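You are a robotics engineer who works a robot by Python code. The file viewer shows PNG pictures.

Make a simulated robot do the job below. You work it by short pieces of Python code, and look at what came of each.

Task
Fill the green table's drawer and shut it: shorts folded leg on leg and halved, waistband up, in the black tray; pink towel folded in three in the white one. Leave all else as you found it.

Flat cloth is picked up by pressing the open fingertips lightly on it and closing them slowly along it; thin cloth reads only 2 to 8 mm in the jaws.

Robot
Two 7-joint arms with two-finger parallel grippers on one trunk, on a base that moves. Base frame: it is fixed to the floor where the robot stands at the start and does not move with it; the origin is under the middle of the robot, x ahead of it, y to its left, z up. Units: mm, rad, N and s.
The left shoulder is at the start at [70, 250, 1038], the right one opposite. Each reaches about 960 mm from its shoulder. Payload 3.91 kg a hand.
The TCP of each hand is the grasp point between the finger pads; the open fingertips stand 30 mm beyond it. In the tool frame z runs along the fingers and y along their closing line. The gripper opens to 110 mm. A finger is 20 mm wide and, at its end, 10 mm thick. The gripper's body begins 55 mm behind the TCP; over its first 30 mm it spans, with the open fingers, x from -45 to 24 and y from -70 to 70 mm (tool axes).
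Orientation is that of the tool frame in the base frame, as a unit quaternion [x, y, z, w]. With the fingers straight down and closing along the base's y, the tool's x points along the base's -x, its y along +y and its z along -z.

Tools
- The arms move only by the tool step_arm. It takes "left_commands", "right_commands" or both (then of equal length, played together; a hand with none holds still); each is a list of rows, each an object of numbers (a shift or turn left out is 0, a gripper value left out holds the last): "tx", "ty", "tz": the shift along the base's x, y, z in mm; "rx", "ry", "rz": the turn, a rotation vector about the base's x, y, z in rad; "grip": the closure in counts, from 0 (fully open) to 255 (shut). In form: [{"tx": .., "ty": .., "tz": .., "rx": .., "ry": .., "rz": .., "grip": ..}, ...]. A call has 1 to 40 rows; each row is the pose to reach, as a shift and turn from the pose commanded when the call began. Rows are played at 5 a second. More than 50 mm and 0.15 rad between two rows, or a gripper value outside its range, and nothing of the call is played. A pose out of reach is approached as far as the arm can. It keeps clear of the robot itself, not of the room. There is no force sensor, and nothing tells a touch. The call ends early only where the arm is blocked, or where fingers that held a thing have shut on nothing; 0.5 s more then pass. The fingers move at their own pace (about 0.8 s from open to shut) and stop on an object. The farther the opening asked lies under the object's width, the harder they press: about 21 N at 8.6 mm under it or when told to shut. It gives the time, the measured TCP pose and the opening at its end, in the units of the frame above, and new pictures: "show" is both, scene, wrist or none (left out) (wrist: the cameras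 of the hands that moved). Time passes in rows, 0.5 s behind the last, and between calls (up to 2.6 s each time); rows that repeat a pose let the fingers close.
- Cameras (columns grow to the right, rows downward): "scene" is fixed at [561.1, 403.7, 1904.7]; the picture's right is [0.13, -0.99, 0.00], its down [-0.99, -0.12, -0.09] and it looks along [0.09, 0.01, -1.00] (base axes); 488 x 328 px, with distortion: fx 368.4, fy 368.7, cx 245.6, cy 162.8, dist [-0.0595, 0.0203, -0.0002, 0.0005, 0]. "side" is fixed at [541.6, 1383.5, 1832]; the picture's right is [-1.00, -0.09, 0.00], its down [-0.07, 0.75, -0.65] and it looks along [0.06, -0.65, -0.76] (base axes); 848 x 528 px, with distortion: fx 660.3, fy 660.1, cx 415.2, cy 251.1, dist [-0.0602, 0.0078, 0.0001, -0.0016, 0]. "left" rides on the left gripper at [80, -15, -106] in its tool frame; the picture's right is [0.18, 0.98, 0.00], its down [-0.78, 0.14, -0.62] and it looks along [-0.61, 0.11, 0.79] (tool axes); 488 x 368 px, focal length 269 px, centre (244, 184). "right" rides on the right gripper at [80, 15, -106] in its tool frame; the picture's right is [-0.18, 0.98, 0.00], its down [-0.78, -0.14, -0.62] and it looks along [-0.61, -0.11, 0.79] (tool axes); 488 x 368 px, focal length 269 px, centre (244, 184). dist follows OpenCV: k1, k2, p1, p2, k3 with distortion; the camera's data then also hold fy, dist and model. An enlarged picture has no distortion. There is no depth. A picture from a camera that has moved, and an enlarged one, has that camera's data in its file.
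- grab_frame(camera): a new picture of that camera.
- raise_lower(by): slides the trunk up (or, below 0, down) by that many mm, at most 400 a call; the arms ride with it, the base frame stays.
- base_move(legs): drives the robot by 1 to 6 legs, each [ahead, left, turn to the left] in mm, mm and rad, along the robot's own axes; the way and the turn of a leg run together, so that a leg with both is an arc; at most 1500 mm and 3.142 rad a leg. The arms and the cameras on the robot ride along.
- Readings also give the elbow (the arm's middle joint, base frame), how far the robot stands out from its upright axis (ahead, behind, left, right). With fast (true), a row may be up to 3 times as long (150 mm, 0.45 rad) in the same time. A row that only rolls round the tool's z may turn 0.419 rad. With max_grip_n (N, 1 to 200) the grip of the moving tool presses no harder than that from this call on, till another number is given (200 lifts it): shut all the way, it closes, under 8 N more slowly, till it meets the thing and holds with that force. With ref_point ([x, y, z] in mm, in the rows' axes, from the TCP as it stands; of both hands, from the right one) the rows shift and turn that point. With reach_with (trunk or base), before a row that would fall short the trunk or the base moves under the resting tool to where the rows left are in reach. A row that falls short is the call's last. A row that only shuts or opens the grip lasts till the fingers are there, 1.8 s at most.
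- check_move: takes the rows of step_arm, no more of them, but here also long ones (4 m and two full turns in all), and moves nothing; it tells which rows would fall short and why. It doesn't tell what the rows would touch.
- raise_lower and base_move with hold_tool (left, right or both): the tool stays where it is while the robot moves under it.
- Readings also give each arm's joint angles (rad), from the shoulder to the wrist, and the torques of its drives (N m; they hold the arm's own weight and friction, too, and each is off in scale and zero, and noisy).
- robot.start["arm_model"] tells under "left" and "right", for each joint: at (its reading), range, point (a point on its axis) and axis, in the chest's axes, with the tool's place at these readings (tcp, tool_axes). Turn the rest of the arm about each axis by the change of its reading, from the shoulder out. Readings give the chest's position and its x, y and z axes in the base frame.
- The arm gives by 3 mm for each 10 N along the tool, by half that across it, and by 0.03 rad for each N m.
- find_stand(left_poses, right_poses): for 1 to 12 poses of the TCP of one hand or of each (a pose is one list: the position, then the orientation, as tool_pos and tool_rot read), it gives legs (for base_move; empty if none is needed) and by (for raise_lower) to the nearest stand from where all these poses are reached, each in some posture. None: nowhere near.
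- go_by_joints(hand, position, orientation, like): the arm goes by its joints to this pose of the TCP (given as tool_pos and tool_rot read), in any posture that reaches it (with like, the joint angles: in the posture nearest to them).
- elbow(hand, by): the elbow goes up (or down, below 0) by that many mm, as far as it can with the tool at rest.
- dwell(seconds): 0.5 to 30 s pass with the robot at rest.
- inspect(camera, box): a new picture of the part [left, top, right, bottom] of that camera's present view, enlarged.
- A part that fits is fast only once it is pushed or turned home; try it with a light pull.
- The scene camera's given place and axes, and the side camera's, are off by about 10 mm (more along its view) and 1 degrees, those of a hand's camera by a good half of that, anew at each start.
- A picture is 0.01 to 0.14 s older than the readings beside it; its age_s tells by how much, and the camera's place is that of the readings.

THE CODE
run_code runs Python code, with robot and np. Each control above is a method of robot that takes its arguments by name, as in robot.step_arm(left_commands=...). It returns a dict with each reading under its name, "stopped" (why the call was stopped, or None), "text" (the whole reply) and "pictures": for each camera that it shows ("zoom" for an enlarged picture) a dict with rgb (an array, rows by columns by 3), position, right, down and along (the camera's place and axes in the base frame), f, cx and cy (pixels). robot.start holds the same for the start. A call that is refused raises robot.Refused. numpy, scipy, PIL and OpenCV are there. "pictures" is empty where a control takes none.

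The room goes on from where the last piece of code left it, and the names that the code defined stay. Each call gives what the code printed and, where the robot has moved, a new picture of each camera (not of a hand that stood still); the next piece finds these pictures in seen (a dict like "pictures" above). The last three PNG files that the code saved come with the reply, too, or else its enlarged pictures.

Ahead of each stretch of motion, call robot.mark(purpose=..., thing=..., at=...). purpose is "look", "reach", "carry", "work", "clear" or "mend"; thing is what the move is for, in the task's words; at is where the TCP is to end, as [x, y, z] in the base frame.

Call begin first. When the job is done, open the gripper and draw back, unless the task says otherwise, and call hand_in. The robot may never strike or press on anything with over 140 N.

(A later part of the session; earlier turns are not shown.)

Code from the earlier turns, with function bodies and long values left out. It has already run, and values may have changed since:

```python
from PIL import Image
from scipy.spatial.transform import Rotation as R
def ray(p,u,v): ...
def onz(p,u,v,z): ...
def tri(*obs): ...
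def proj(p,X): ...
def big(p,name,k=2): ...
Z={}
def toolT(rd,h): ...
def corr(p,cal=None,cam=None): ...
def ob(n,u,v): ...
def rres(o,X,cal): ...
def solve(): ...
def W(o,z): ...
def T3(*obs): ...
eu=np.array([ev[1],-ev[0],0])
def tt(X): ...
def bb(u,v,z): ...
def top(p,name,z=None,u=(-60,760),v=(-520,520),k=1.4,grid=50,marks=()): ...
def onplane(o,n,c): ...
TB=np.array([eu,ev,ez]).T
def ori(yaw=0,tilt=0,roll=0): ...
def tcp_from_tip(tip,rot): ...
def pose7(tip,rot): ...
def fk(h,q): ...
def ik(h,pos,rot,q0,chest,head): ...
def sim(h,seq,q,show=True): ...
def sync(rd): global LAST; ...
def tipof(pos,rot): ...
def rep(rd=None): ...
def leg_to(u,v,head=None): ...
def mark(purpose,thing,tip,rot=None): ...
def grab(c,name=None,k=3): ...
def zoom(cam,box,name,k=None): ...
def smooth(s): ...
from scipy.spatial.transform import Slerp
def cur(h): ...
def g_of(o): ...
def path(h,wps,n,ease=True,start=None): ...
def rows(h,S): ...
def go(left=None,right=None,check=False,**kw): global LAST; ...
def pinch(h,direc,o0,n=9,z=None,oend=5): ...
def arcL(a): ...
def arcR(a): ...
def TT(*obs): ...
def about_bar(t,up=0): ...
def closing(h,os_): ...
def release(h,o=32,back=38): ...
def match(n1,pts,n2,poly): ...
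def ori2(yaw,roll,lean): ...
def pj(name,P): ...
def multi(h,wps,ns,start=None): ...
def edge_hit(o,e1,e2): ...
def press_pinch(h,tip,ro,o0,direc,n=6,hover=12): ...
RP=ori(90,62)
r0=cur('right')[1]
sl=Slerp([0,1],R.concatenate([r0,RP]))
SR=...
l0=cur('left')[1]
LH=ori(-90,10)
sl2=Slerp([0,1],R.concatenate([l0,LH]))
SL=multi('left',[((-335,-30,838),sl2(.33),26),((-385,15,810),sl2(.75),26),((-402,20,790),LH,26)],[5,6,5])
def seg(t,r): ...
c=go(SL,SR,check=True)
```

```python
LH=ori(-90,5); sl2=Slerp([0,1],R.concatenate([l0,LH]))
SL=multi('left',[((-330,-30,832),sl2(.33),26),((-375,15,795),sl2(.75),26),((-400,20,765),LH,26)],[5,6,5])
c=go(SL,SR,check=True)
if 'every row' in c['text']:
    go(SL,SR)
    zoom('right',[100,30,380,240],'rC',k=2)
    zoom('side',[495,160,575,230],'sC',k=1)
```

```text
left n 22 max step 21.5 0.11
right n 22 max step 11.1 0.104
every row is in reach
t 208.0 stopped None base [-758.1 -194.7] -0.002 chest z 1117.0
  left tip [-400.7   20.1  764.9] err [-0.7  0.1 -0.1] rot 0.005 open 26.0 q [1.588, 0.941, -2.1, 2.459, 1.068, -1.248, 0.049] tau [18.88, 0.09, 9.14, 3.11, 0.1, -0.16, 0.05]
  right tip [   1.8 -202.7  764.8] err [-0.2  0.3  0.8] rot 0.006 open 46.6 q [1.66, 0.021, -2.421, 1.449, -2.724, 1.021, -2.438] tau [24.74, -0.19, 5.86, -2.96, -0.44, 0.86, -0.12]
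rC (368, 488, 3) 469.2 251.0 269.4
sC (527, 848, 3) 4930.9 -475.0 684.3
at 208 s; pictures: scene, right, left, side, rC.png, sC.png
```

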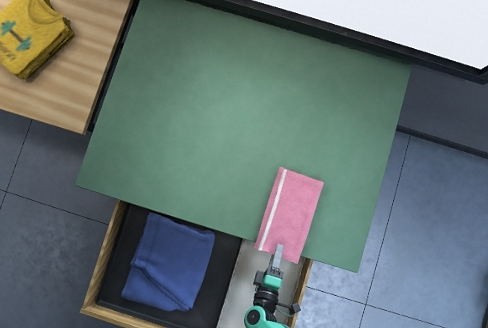

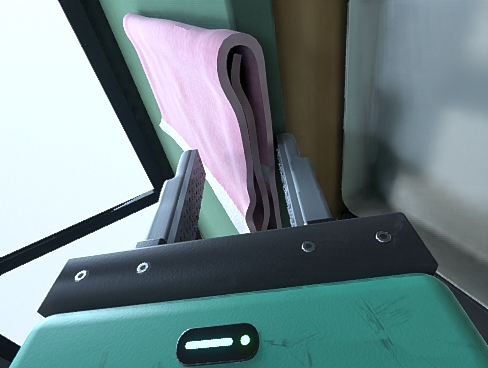

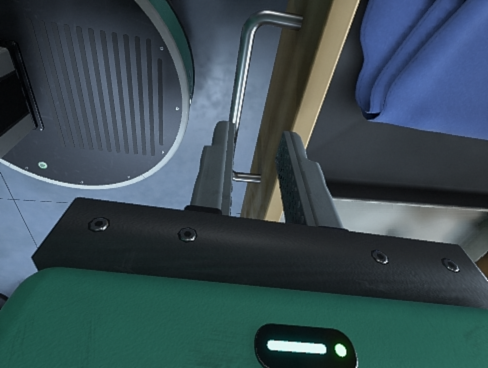

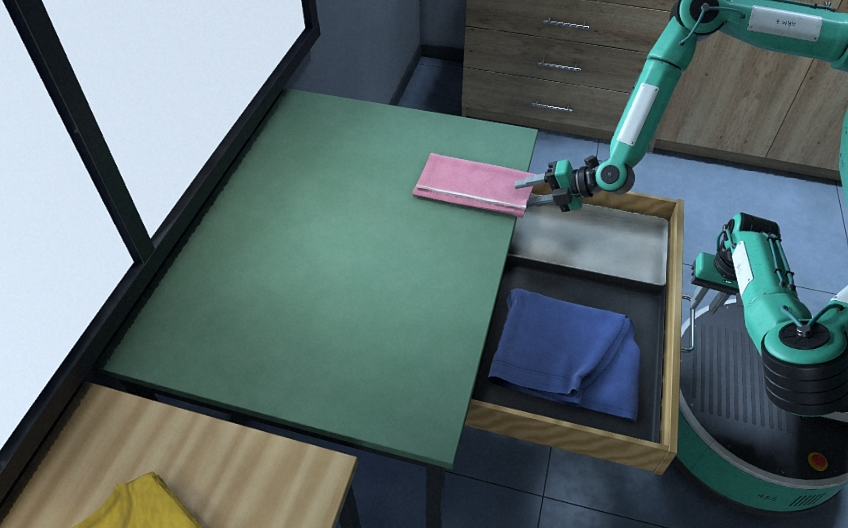

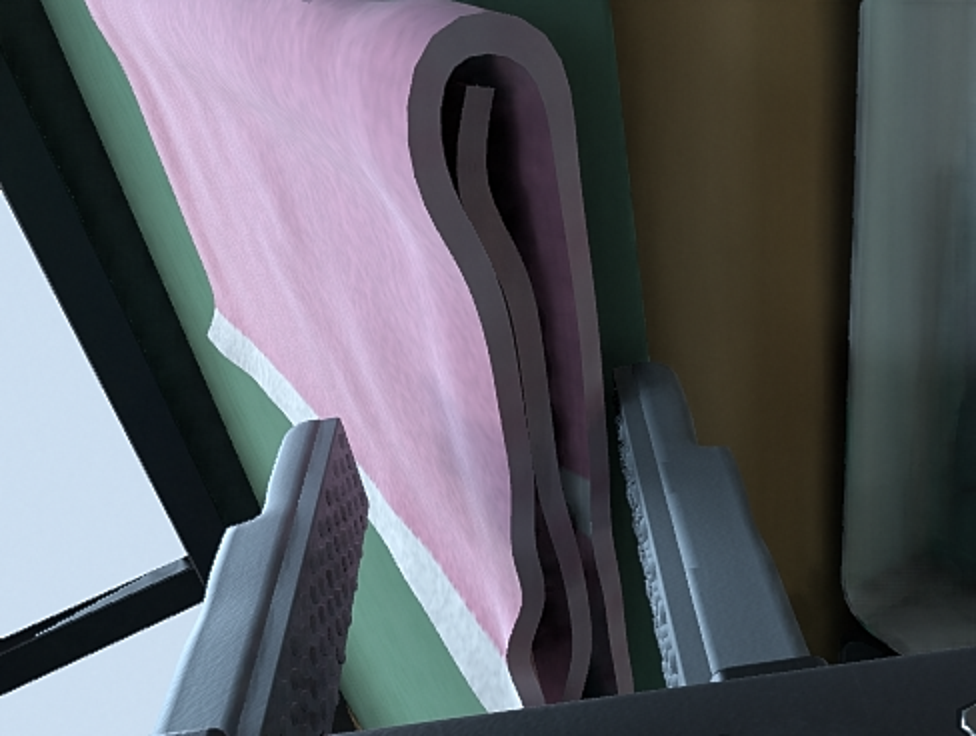

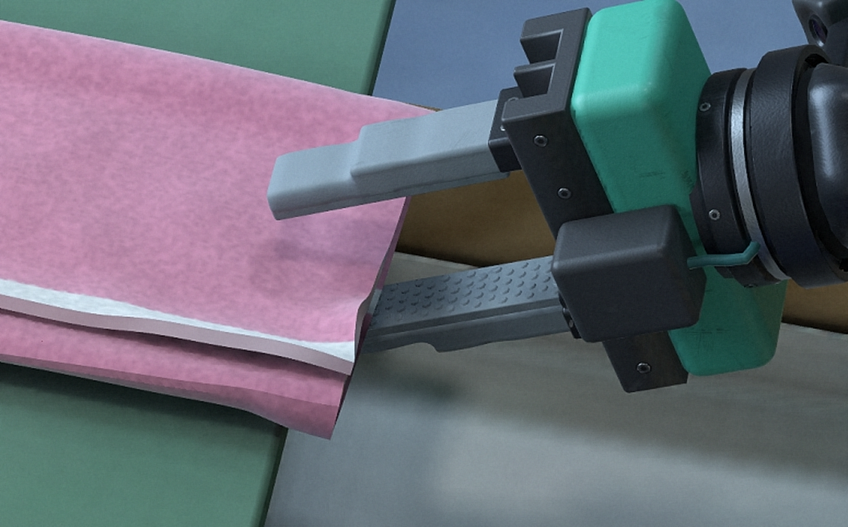

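```python
t=np.array([2,-203,764.]); t2=np.array([4,-203,765.5])
S=[(t,RP,g_of(36)),(t+(t2-t)*.5,RP,g_of(26)),(t2,RP,g_of(17)),(t2,RP,255),(t2,RP,255)]
go(None,S)
zoom('right',[100,30,380,240],'rC',k=2)
zoom('side',[495,160,575,230],'sC',k=1)
```

```text
t 210.0 stopped None base [-758.1 -194.7] -0.002 chest z 1117.0
  left tip [-400.8   20.1  764.9] err [-0.8  0.1 -0.1] rot 0.005 open 26.0 q [1.588, 0.941, -2.1, 2.459, 1.068, -1.248, 0.049] tau [19.29, -0.17, 9.37, 3.27, 0.14, -0.1, 0.02]
  right tip [   3.1 -202.6  765.6] err [-0.9  0.4  0.1] rot 0.006 open 7.8 q [1.663, 0.021, -2.421, 1.445, -2.721, 1.012, -2.445] tau [25.82, 1.1, 5.66, -4.29, -0.7, 0.96, -0.1]
rC (368, 488, 3) 469.2 251.0 269.4
sC (527, 848, 3) 4930.9 -475.0 684.3
at 210 s; pictures: scene, right, side, rC.png, sC.png
```

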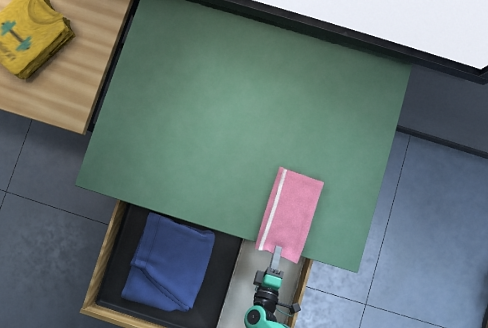

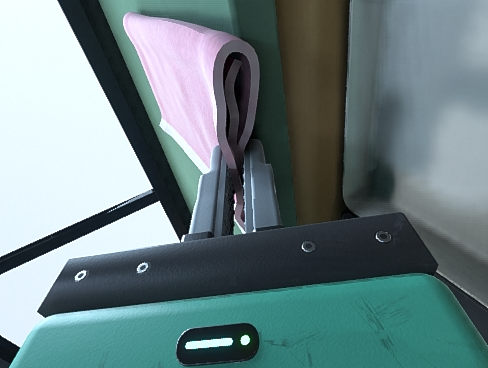

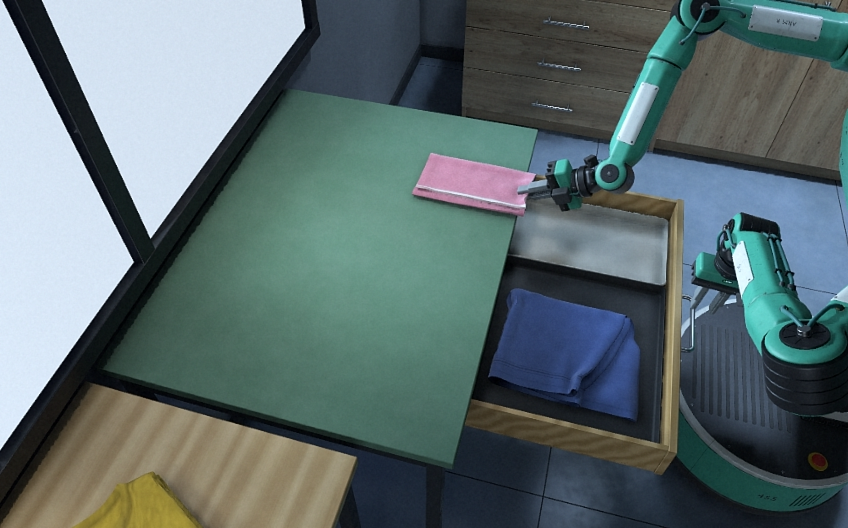

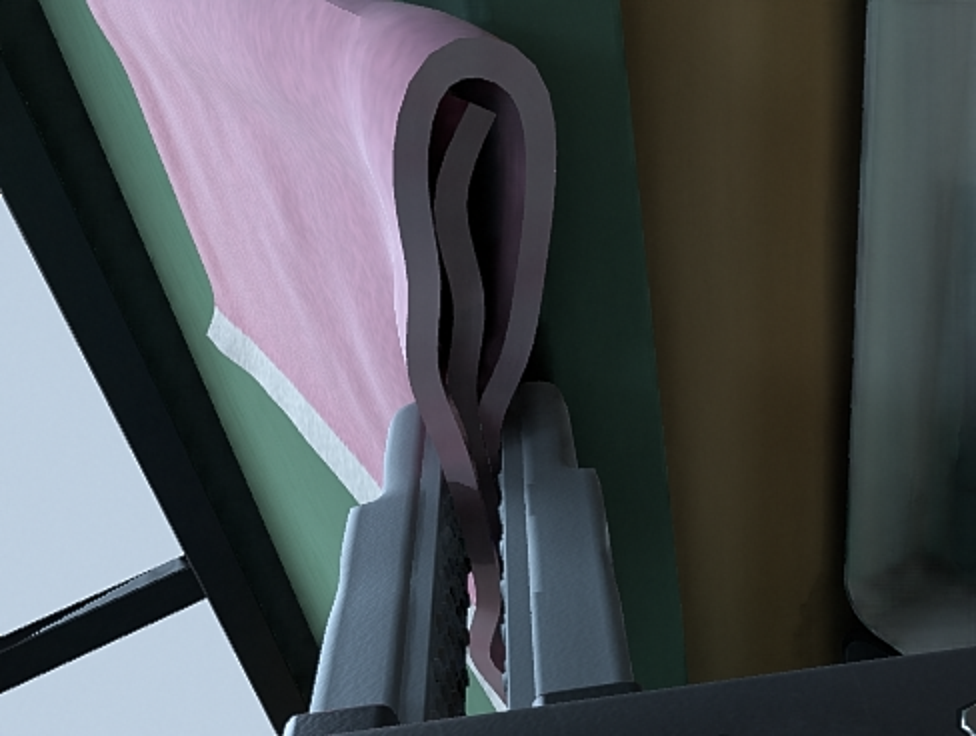

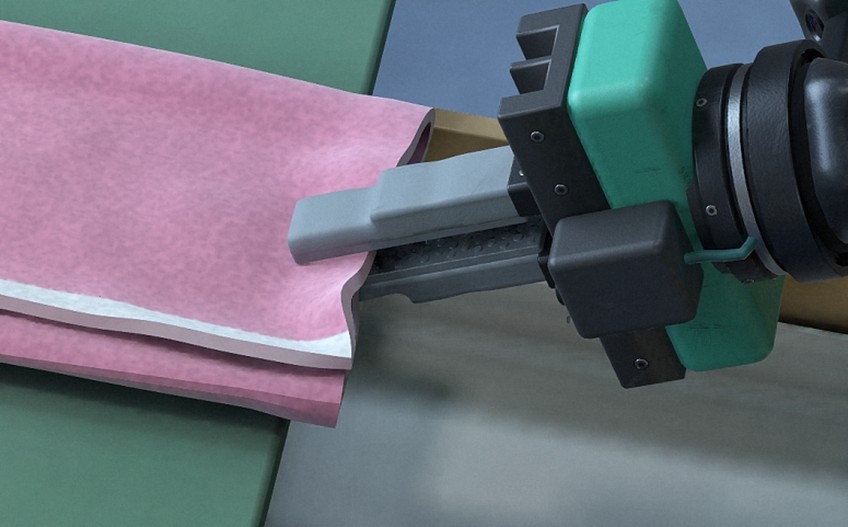

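```python
mark('carry','pink towel',(-268,-206,684),ori(90,19))
S=multi('right',[((-14,-203,767),RP),((-150,-205,763),ori(90,60)),((-232,-206,746),ori(90,43)),((-258,-206,715),ori(90,29)),((-268,-206,684),ori(90,19))],[2,7,6,4,4])
c=go(None,S,check=True)
if 'every row' in c['text']:
    go(None,S)
    top(grab('scene'),'top',z=650,u=(-420,60),v=(-380,380),k=1.2)
    zoom('side',[490,160,700,310],'sB',k=1)
```

```text
right n 23 max step 22.1 0.061
every row is in reach
t 215.0 stopped None base [-758.1 -194.7] -0.002 chest z 1116.5
  left tip [-400.6   20.1  764.9] err [-0.6  0.1 -0.1] rot 0.005 open 26.0 q [1.59, 0.942, -2.1, 2.459, 1.07, -1.248, 0.047] tau [18.6, 0.41, 9.72, 3.27, 0.11, -0.13, 0.0]
  right tip [-268.2 -205.7  684.6] err [-0.2  0.3  0.6] rot 0.003 open 7.8 q [1.66, 0.124, -2.309, 1.918, -2.154, 0.979, -2.653] tau [21.07, -0.2, 6.73, 0.22, -0.04, 0.3, -0.15]
sB (527, 848, 3) 2285.9 -206.1 319.9
at 215 s; pictures: scene, right, side, top.png, sB.png
```

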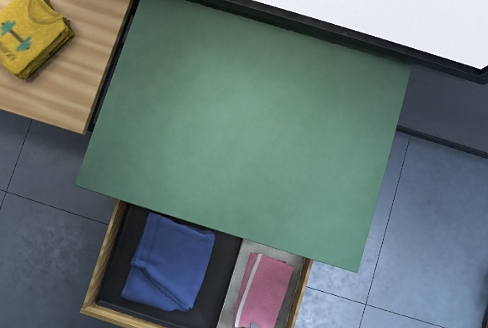

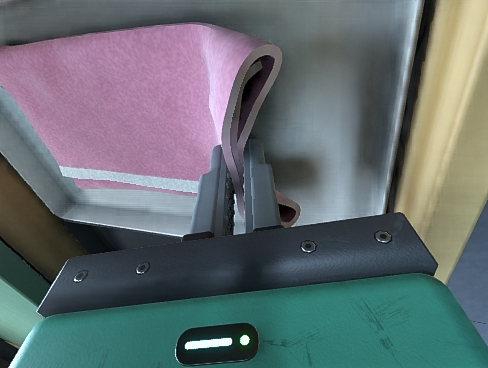

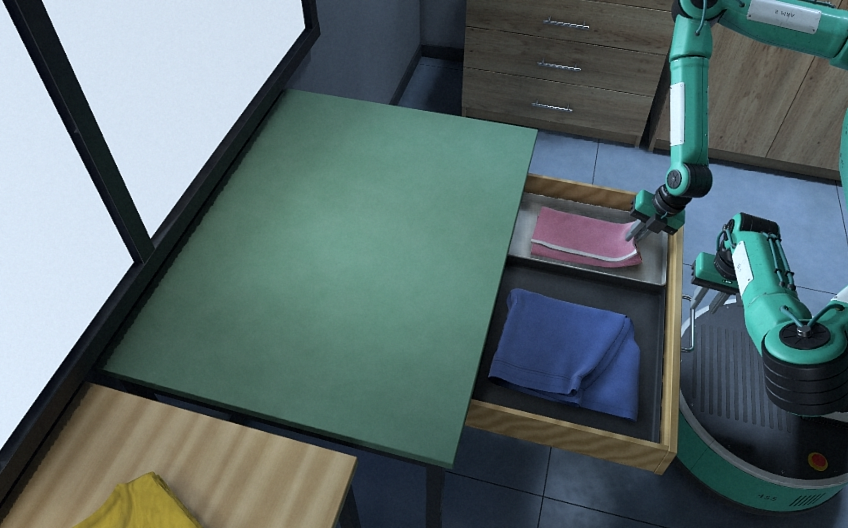

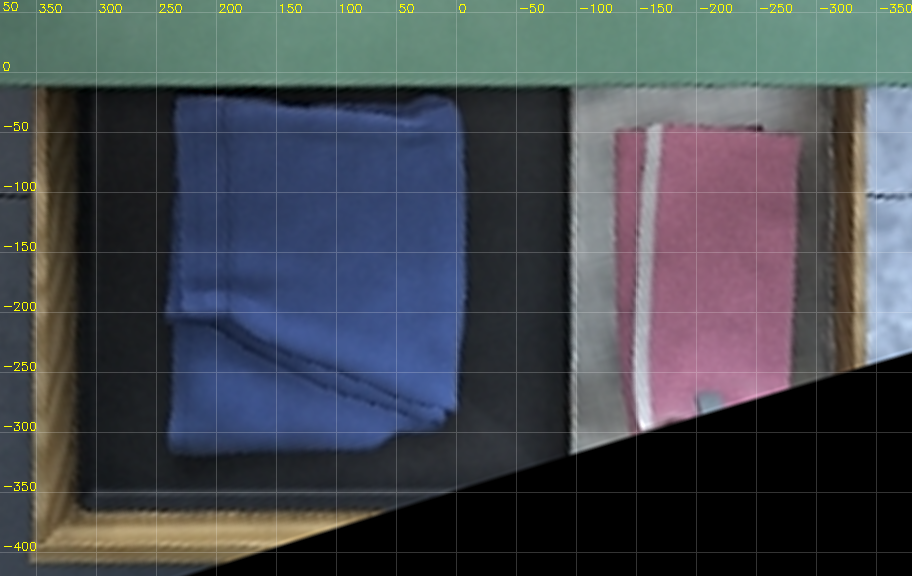

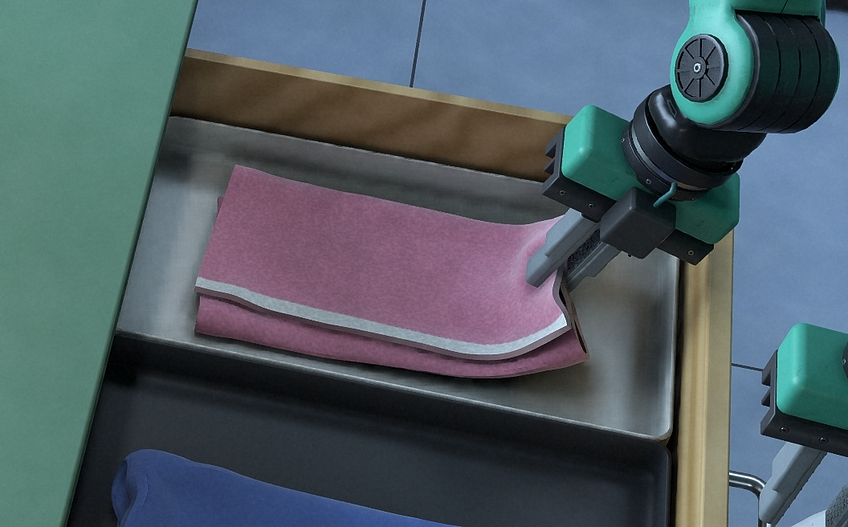

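```python
mark('clear','pink towel',(-290,-225,800),ori(90,10))
S=multi('right',[((-273,-206,677),ori(90,17)),((-277,-206,676),ori(90,14),26),((-283,-206,681),ori(90,10),42),((-290,-207,715),ori(90,8),42),((-290,-225,800),ori(90,10),42)],[2,1,2,2,4])
c=go(None,S,check=True)
if 'every row' in c['text']:
    go(None,S)
    top(grab('scene'),'top',z=650,u=(-420,60),v=(-380,380),k=1.2)
    zoom('side',[490,175,690,300],'sB',k=1)
    grab('right','rB',k=2)
```

```text
right n 11 max step 24.2 0.052
every row is in reach
t 217.7 stopped None base [-758.1 -194.7] -0.002 chest z 1117.1
  left tip [-400.8   19.9  764.9] err [-0.8 -0.1 -0.1] rot 0.005 open 26.0 q [1.588, 0.942, -2.1, 2.457, 1.068, -1.246, 0.047] tau [19.27, -0.01, 9.23, 2.84, 0.13, -0.15, 0.05]
  right tip [-290.4 -225.2  800.7] err [-0.4 -0.2  0.7] rot 0.004 open 42.0 q [1.89, 0.253, -2.187, 2.061, -1.73, 0.993, -2.906] tau [19.74, -0.02, 7.26, -1.28, -0.05, 0.4, -0.1]
sB (527, 848, 3) 2746.2 -311.0 320.7
at 218 s; pictures: scene, right, side, top.png, sB.png, rB.png
```

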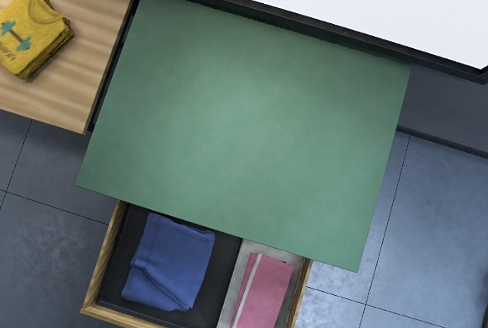

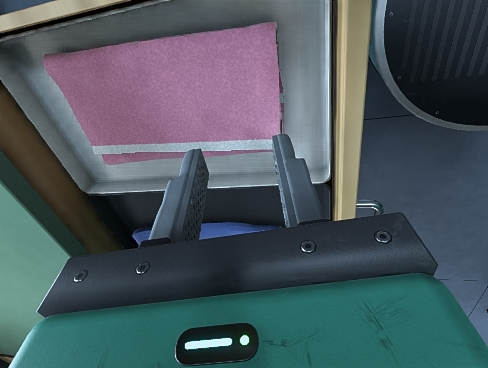

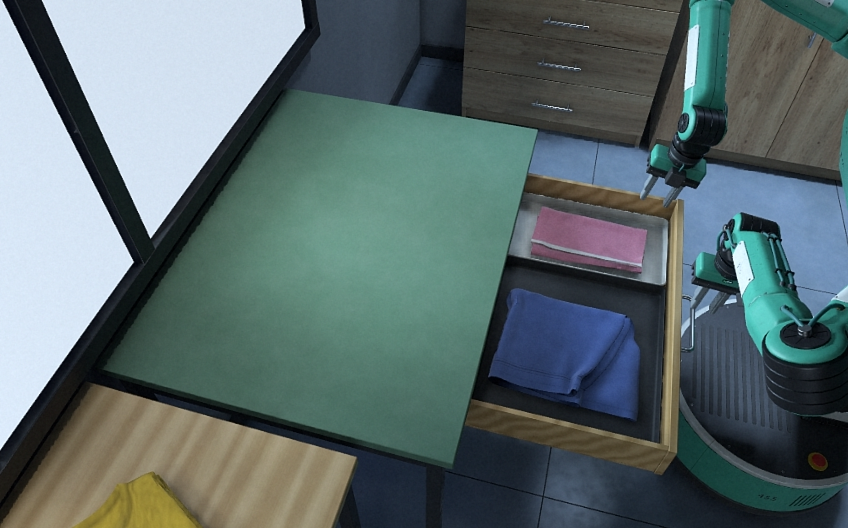

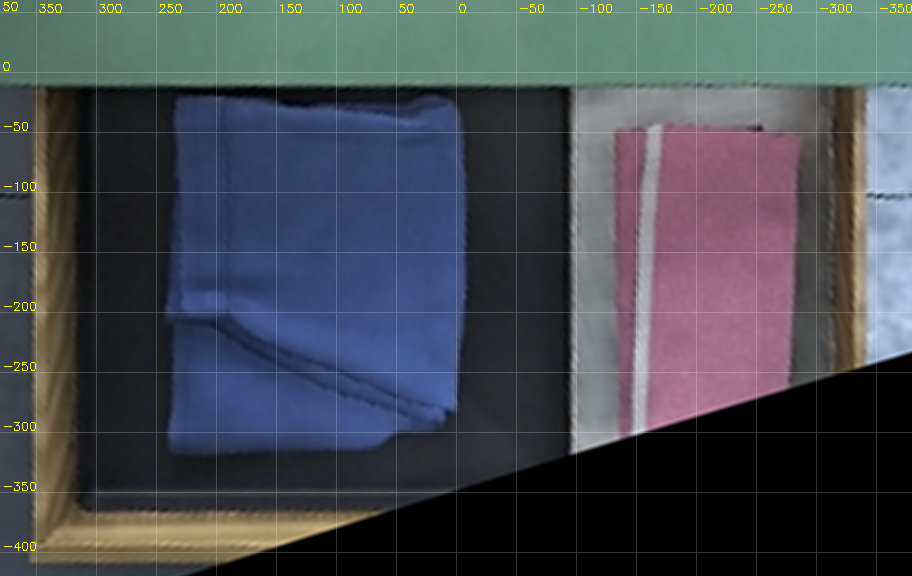

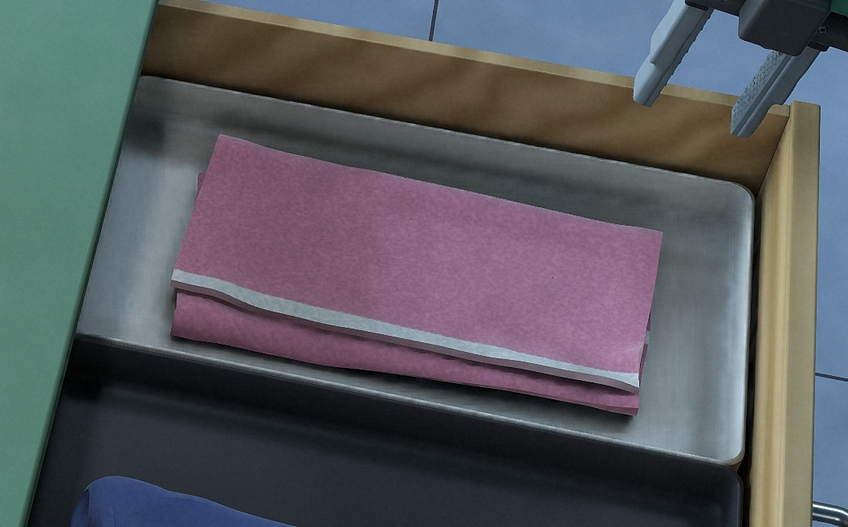

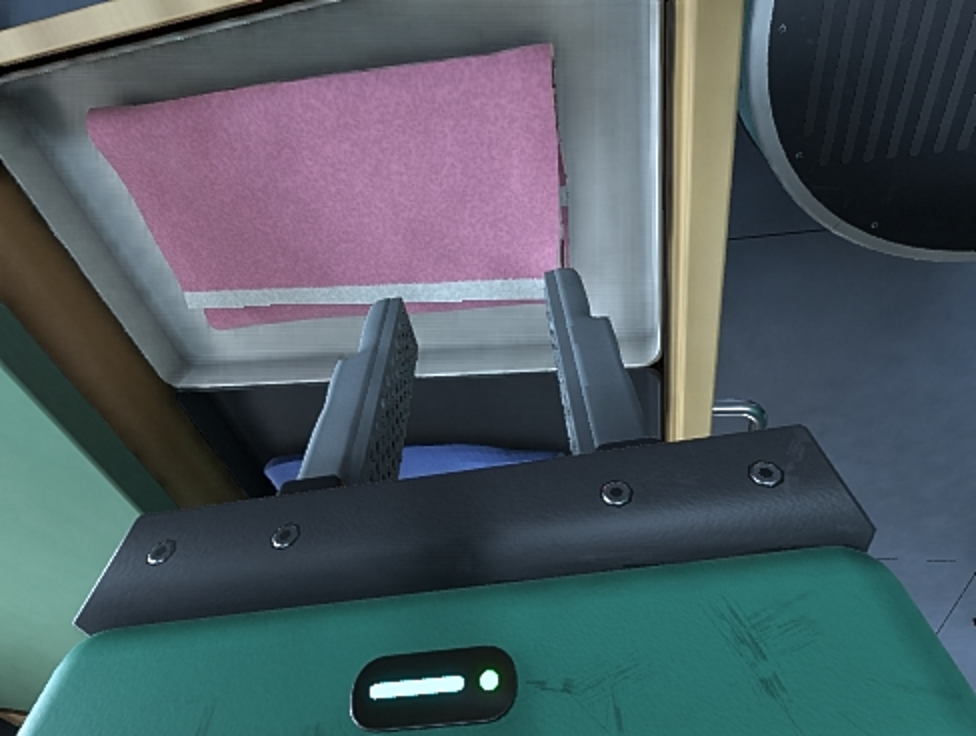

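```python
zoom('side',[470,275,680,435],'sB',k=1)
zoom('scene',[105,200,235,322],'cB',k=2)
grab('left','lB',k=2)
```

```text
sB (527, 848, 3) 2135.3 -100.2 -77.4
cB (327, 488, 3) 965.3 445.6 -97.5
at 218 s; pictures: sB.png, cB.png, lB.png
```

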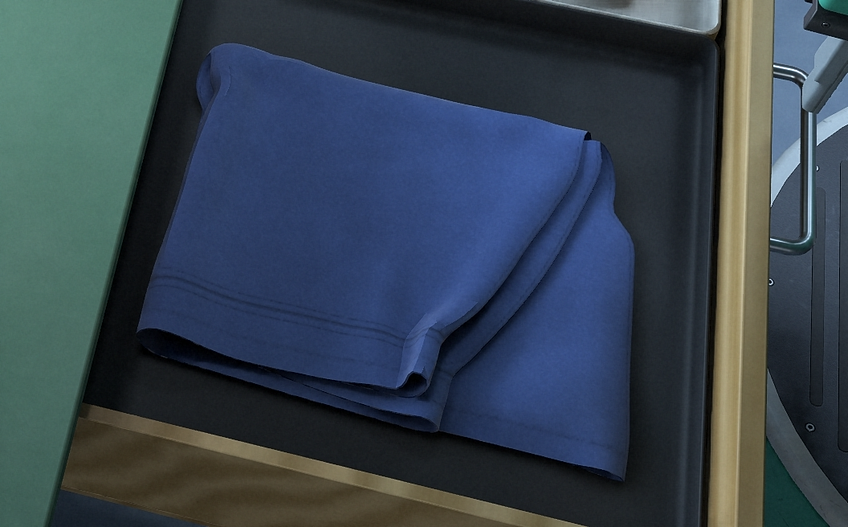

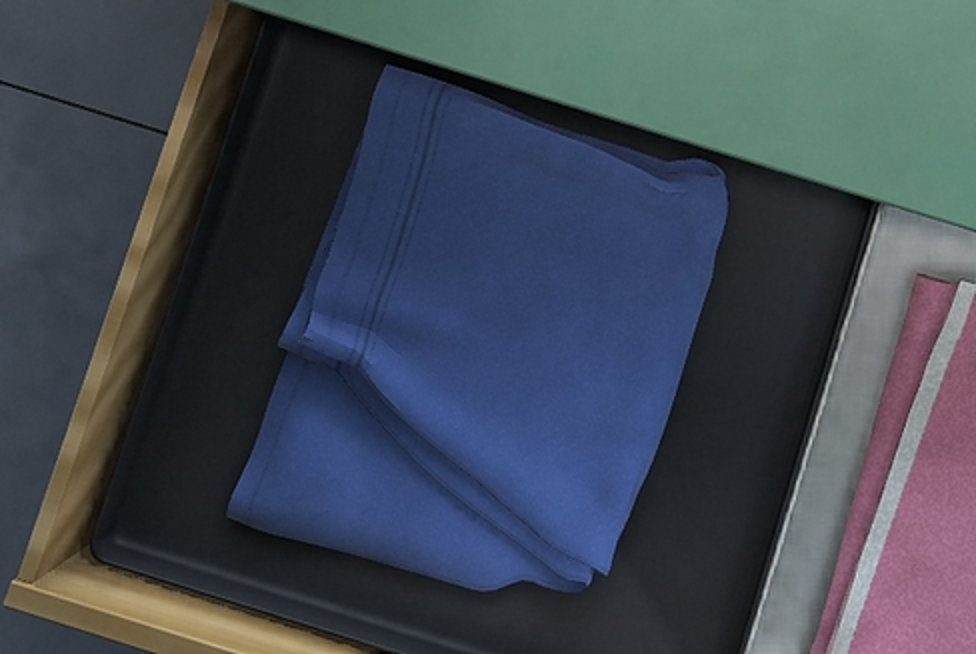

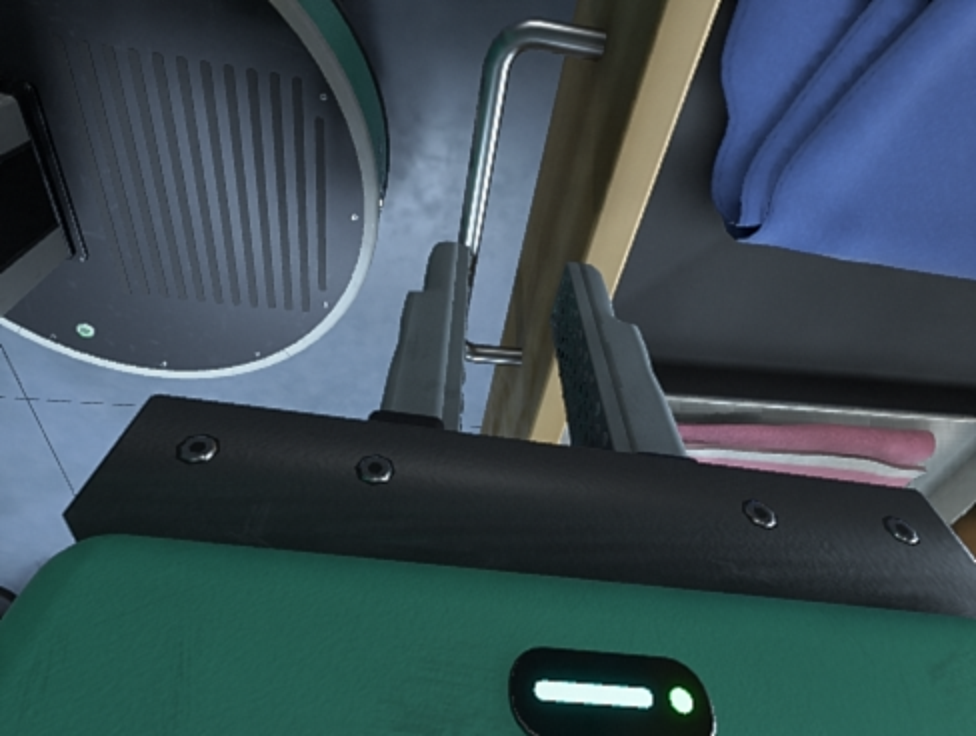

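```python
for z in (683,688):
    print(z,[tt(W(ob('lB',*px),z)) for px in [(497,80),(471,240),(603,44),(520,357)]])
print('hump',TT(ob('sB',418,373),ob('cB',303,340)),TT(ob('sB',587,131),ob('cB',608,574)))
print('fingers',[(pj('lB',cur('left')[0]+(TB.T@cur('left')[1].as_matrix())@np.array([10,sy,0]))) for sy in (-13,13)])
print('handle side',[tt(W(ob('sB',*px),683)) for px in [(808,100),(808,225)]])
print('panel top',[tt(W(ob('sB',*px),729)) for px in [(773,5),(764,500)]], [tt(W(ob('lB',*px),734)) for px in [(672,0),(560,330),(720,0)]])
```

```text
683 [array([-403.7,   57.1,  683. ]), array([-403.4,   -5.6,  683. ]), array([-368.6,   74.3,  683. ]), array([-368.7,  -65.8,  683. ])]
688 [array([-404.3,   58. ,  688. ]), array([-404.1,   -3.3,  688. ]), array([-370.1,   74.8,  688. ]), array([-370.1,  -62.1,  688. ])]
hump (array([-190.3,  219.9,  682.4]), [2.4, 2.4]) (array([-276.9,   -2. ,  662.6]), [0.5, 0.5])
fingers [array([473., 245.]), array([566., 260.])]
handle side [array([-411.2,  -50.1,  683. ]), array([-411.7,   50.5,  683. ])]
panel top [array([-375. ,  -85.1,  729. ]), array([-375.7,  276.2,  729. ])] [array([-368.4,   91.4,  734. ]), array([-371. ,  -13.9,  734. ]), array([-355.7,   93.6,  734. ])]
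at 218 s; pictures: none, as the robot has not moved
```

```python
LH=ori(-90,18)
mark('reach','drawer',(-399,12,673),LH)
S=multi('left',[((-413,15,722),ori(-90,15),26),((-399,12,673),LH,26)],[4,4])
S+=[(S[-1][0],LH,g_of(14)),(S[-1][0],LH,255),(S[-1][0],LH,255)]
push=path('left',[((-30,12,673),LH)],20,start=S[-1])
c=go(S+push,None,check=True)
if 'every row' in c['text']:
    go(S,None)
```

```text
left n 31 max step 23.0 0.044
every row is in reach
t 220.8 stopped None base [-758.1 -194.7] -0.002 chest z 1115.9
  left tip [-399.7   12.3  672.4] err [-0.7  0.3 -0.6] rot 0.011 open 9.9 q [1.269, 0.876, -2.152, 2.389, 0.478, -1.278, 0.271] tau [17.95, 2.65, 8.46, 6.25, -0.25, 0.14, -0.24]
  right tip [-290.2 -224.5  800.9] err [-0.2  0.5  0.9] rot 0.004 open 42.0 q [1.894, 0.253, -2.185, 2.059, -1.726, 0.995, -2.909] tau [19.85, 0.23, 6.75, -1.18, -0.13, 0.28, -0.08]
at 221 s; pictures: scene, left, side
```

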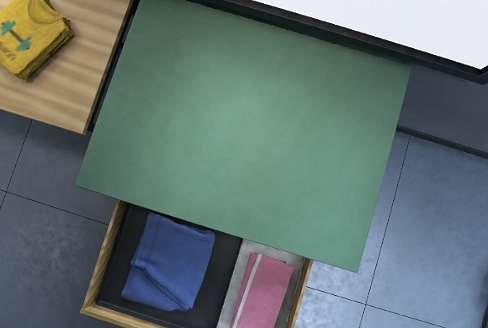

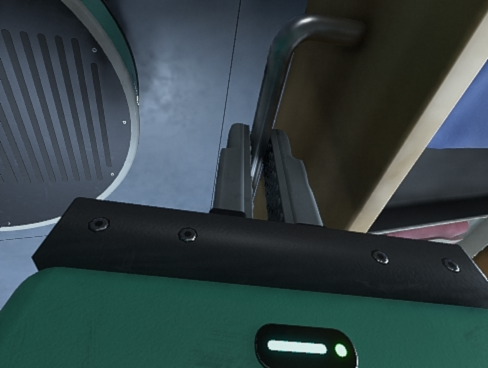

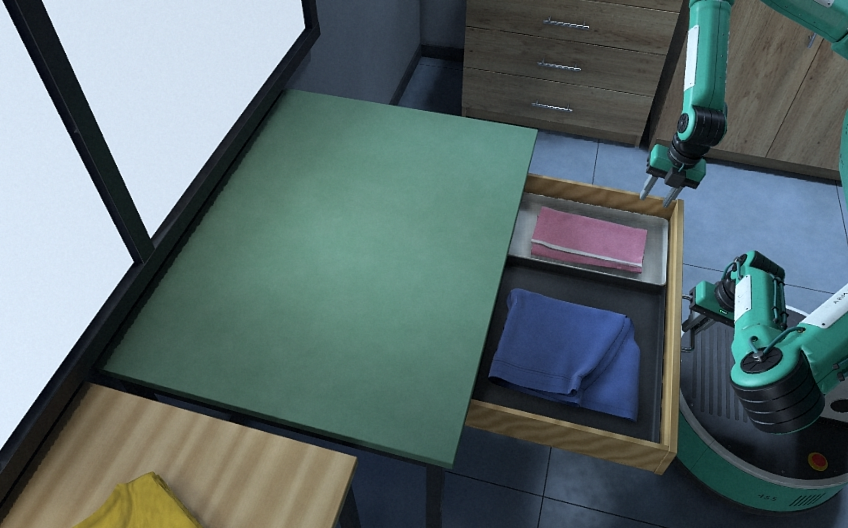

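```python
mark('work','drawer',(-25,12,673),LH)
x=np.arange(1,25)/24; us=-399+374*(.15*x+.85*smooth(x))
S=[(np.array([u,12,673.]),LH,255) for u in us]
print(np.round(np.diff(np.r_[-399,us]),1))
c=go(S,None,check=True)
if 'every row' in c['text']:
    go(S,None)
    zoom('side',[440,200,600,420],'sB',k=1)
    grab('left','lB',k=2)
```

```text
[ 3.9  7.   9.7 12.2 14.4 16.4 18.  19.4 20.5 21.3 21.9 22.2 22.2 21.9
 21.3 20.5 19.4 18.  16.4 14.4 12.2  9.7  7.   3.9]
left n 24 max step 22.2 0
every row is in reach
t 225.9 stopped None base [-758.1 -194.7] -0.002 chest z 1116.9
  left tip [-27.8  14.3 674. ] err [-2.8  2.3  1. ] rot 0.015 open 9.9 q [1.428, 0.525, -1.967, 1.311, 1.276, -0.895, -0.578] tau [34.11, -4.47, 15.17, 0.43, -0.23, 1.75, -0.24]
  right tip [-290.5 -224.4  801.1] err [-0.5  0.6  1.1] rot 0.004 open 42.0 q [1.892, 0.253, -2.185, 2.061, -1.728, 0.995, -2.906] tau [20.18, 1.31, 6.86, -0.92, -0.11, 0.3, -0.08]
sB (527, 848, 3) 1566.8 173.0 122.0
at 226 s; pictures: scene, left, side, sB.png, lB.png
```

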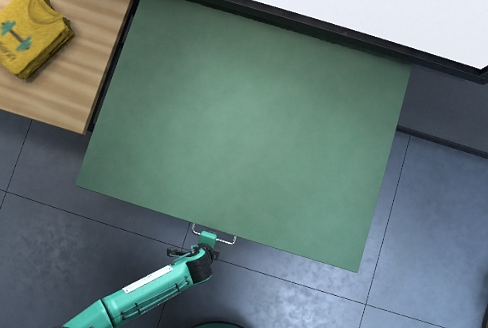

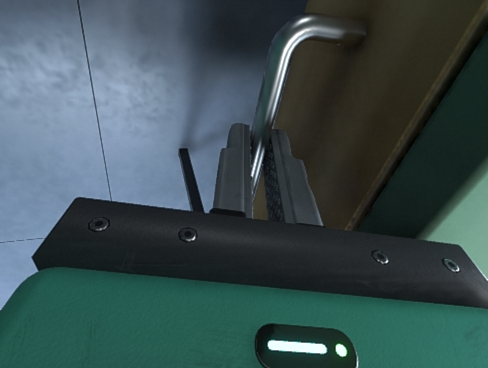

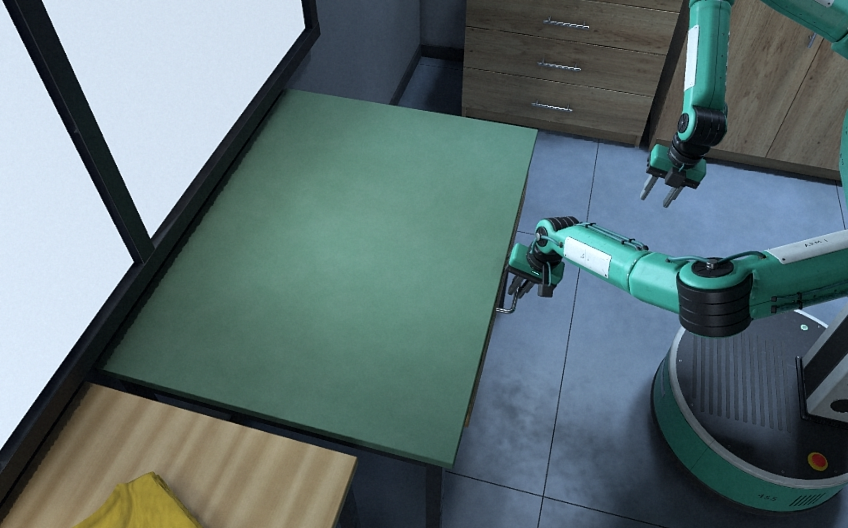

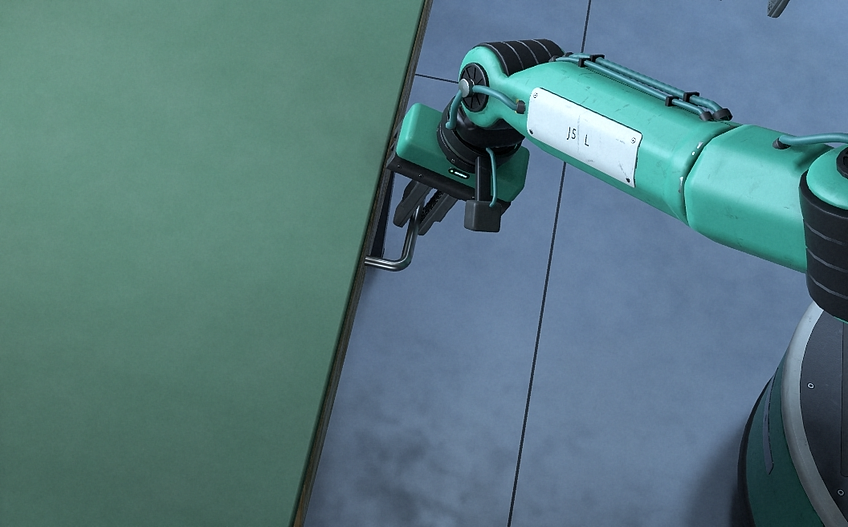

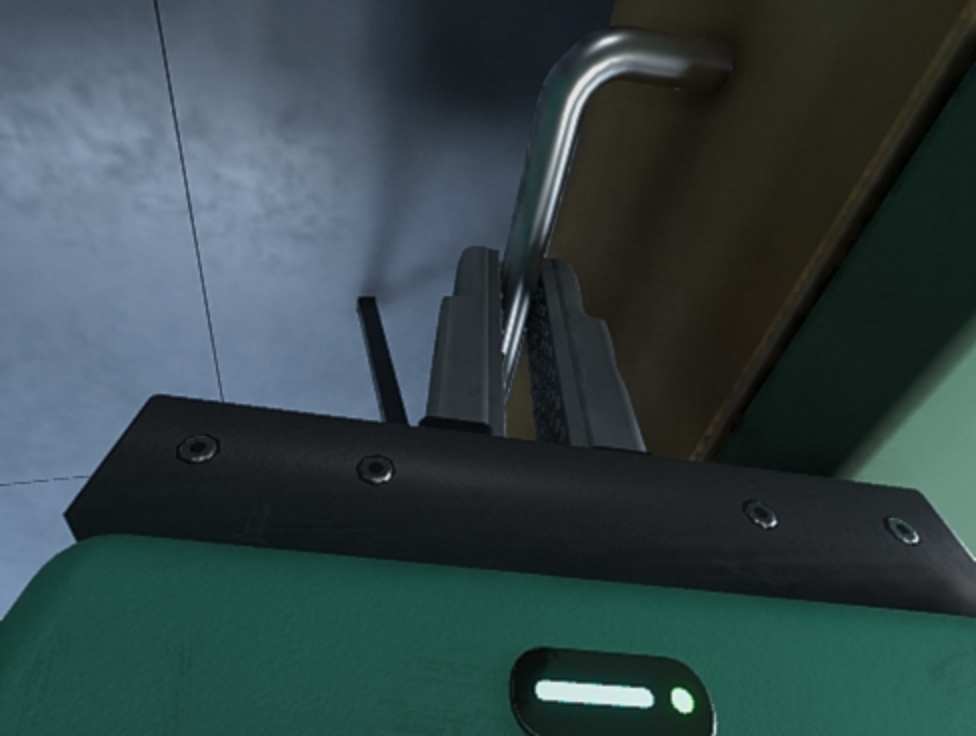

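```python
zoom('side',[480,280,540,330],'sC',k=1)
im=top(Z['sC'],'n1',z=683,u=(-70,20),v=(0,100),k=8,grid=10)
im0=top(Z['sdA'],'n0',z=683,u=(-70,20),v=(0,100),k=8,grid=10)
import os
Image.fromarray(np.hstack([im0,im])).save('cmp.png')
for f in ('n1.png','n0.png'): os.remove(f)
```

```text
sC (527, 848, 3) 6925.7 -573.9 -303.6
at 226 s; pictures: sC.png, cmp.png
```

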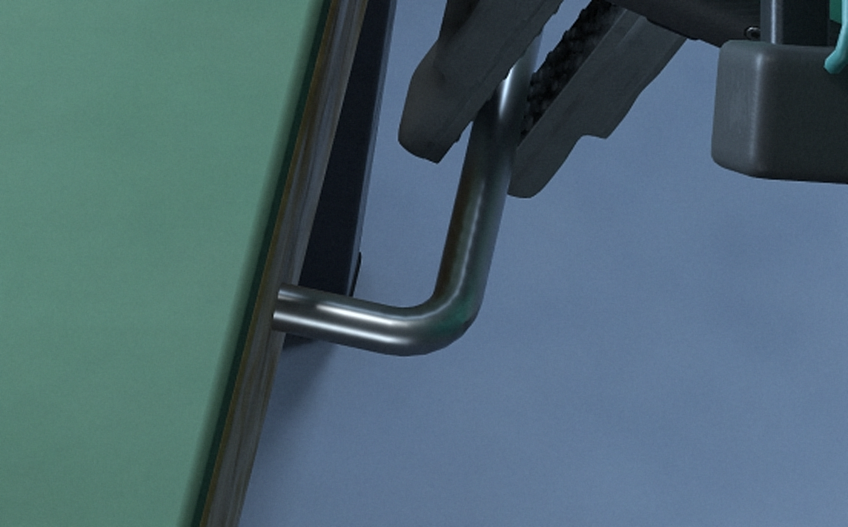

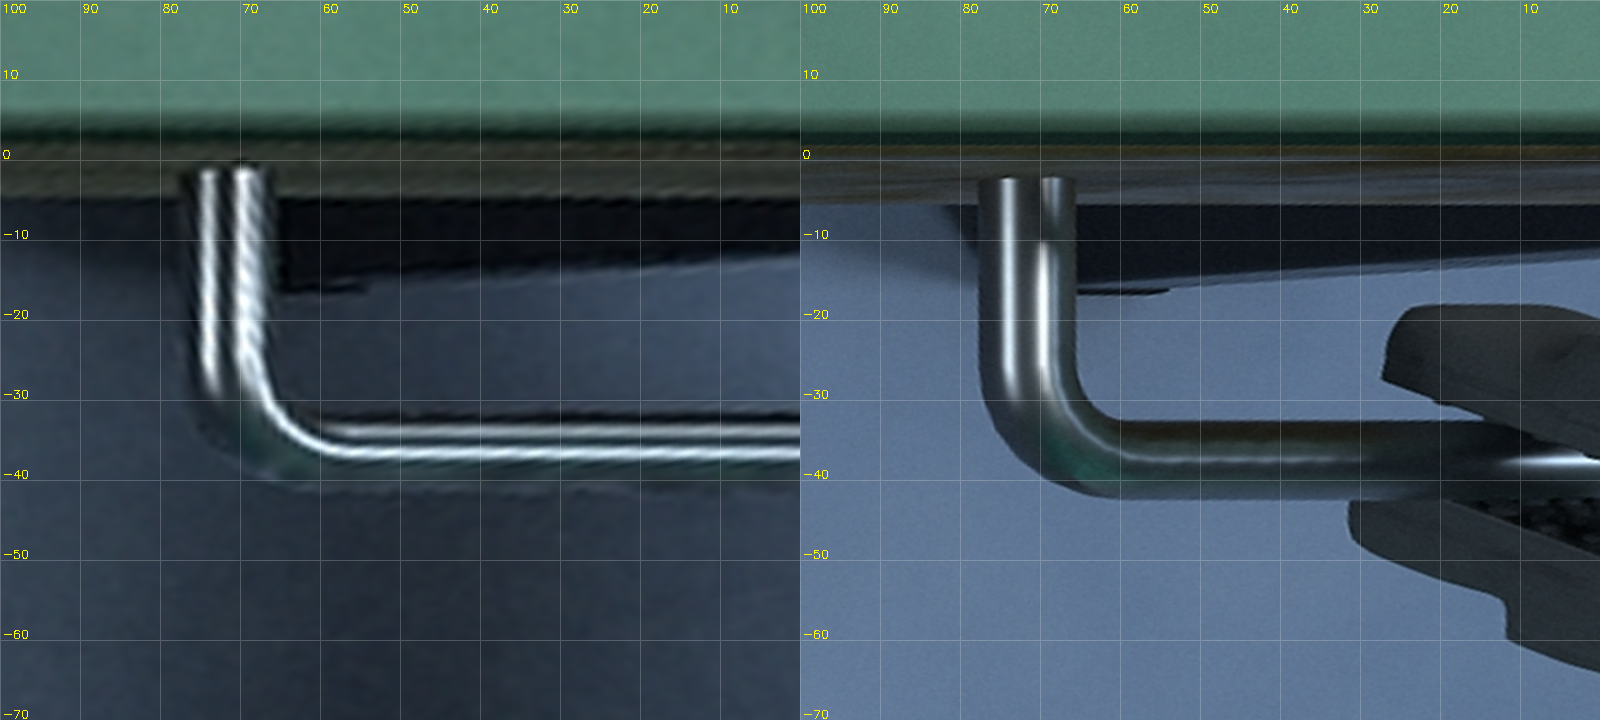

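```python
mark('work','drawer',(-22.5,12,673),LH)
S=[(np.array([-22.5,12,673.]),LH,255)]*2
go(S,None)
mark('clear','drawer',(-230,30,800),ori(-90,12))
S=[(np.array([-26,13,673.]),LH,g_of(17)),(np.array([-28,13,674.]),LH,g_of(24))]
S+=multi('left',[((-41,13,712),LH,24),((-95,18,765),ori(-90,17),40),((-230,30,800),ori(-90,12),70)],[3,3,6],start=S[-1])
c=go(S,None,check=True)
if 'every row' in c['text']:
    go(S,None)
    zoom('side',[480,280,540,330],'sC',k=1)
    im=top(Z['sC'],'n1',z=683,u=(-70,20),v=(0,100),k=6,grid=10); im0=top(Z['sdA'],'n0',z=683,u=(-70,20),v=(0,100),k=6,grid=10)
    for f in ('n1.png','n0.png'): os.remove(f)
    Image.fromarray(np.hstack([im0,im])).save('cmp.png')
    Image.fromarray(np.vstack([robot.start['pictures']['side']['rgb'],grab('side')['rgb']])).save('cmp2.png')
```

```text
t 226.4 stopped None base [-758.3 -194.7] -0.002 chest z 1116.7
  left tip [-27.9  14.3 673.9] err [-5.4  2.3  0.9] rot 0.019 open 9.9 q [1.424, 0.524, -1.963, 1.304, 1.283, -0.897, -0.586] tau [37.32, -3.75, 17.36, -3.66, -0.75, 2.39, -0.26]
  right tip [-291.2 -224.6  801.5] err [-1.2  0.4  1.5] rot 0.004 open 42.0 q [1.892, 0.253, -2.185, 2.059, -1.728, 0.995, -2.908] tau [19.47, 0.74, 6.86, -1.49, 0.01, 0.25, -0.12]
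left n 14 max step 28.4 0.015
every row is in reach
t 230.3 stopped None base [-758.1 -194.7] -0.002 chest z 1116.9
  left tip [-229.9   31.   799.7] err [ 0.1  1.  -0.3] rot 0.002 open 69.3 q [1.686, 0.88, -2.0, 2.094, 1.246, -1.175, -0.271] tau [24.99, -0.7, 12.92, 0.12, 0.04, -0.01, 0.0]
  right tip [-290.2 -224.5  800.9] err [-0.2  0.5  0.9] rot 0.004 open 42.0 q [1.892, 0.253, -2.185, 2.061, -1.728, 0.995, -2.906] tau [19.97, 0.52, 6.62, -1.41, -0.09, 0.28, -0.09]
sC (527, 848, 3) 6925.7 -573.9 -303.6
at 230 s; pictures: scene, left, side, sC.png, cmp.png, cmp2.png
```

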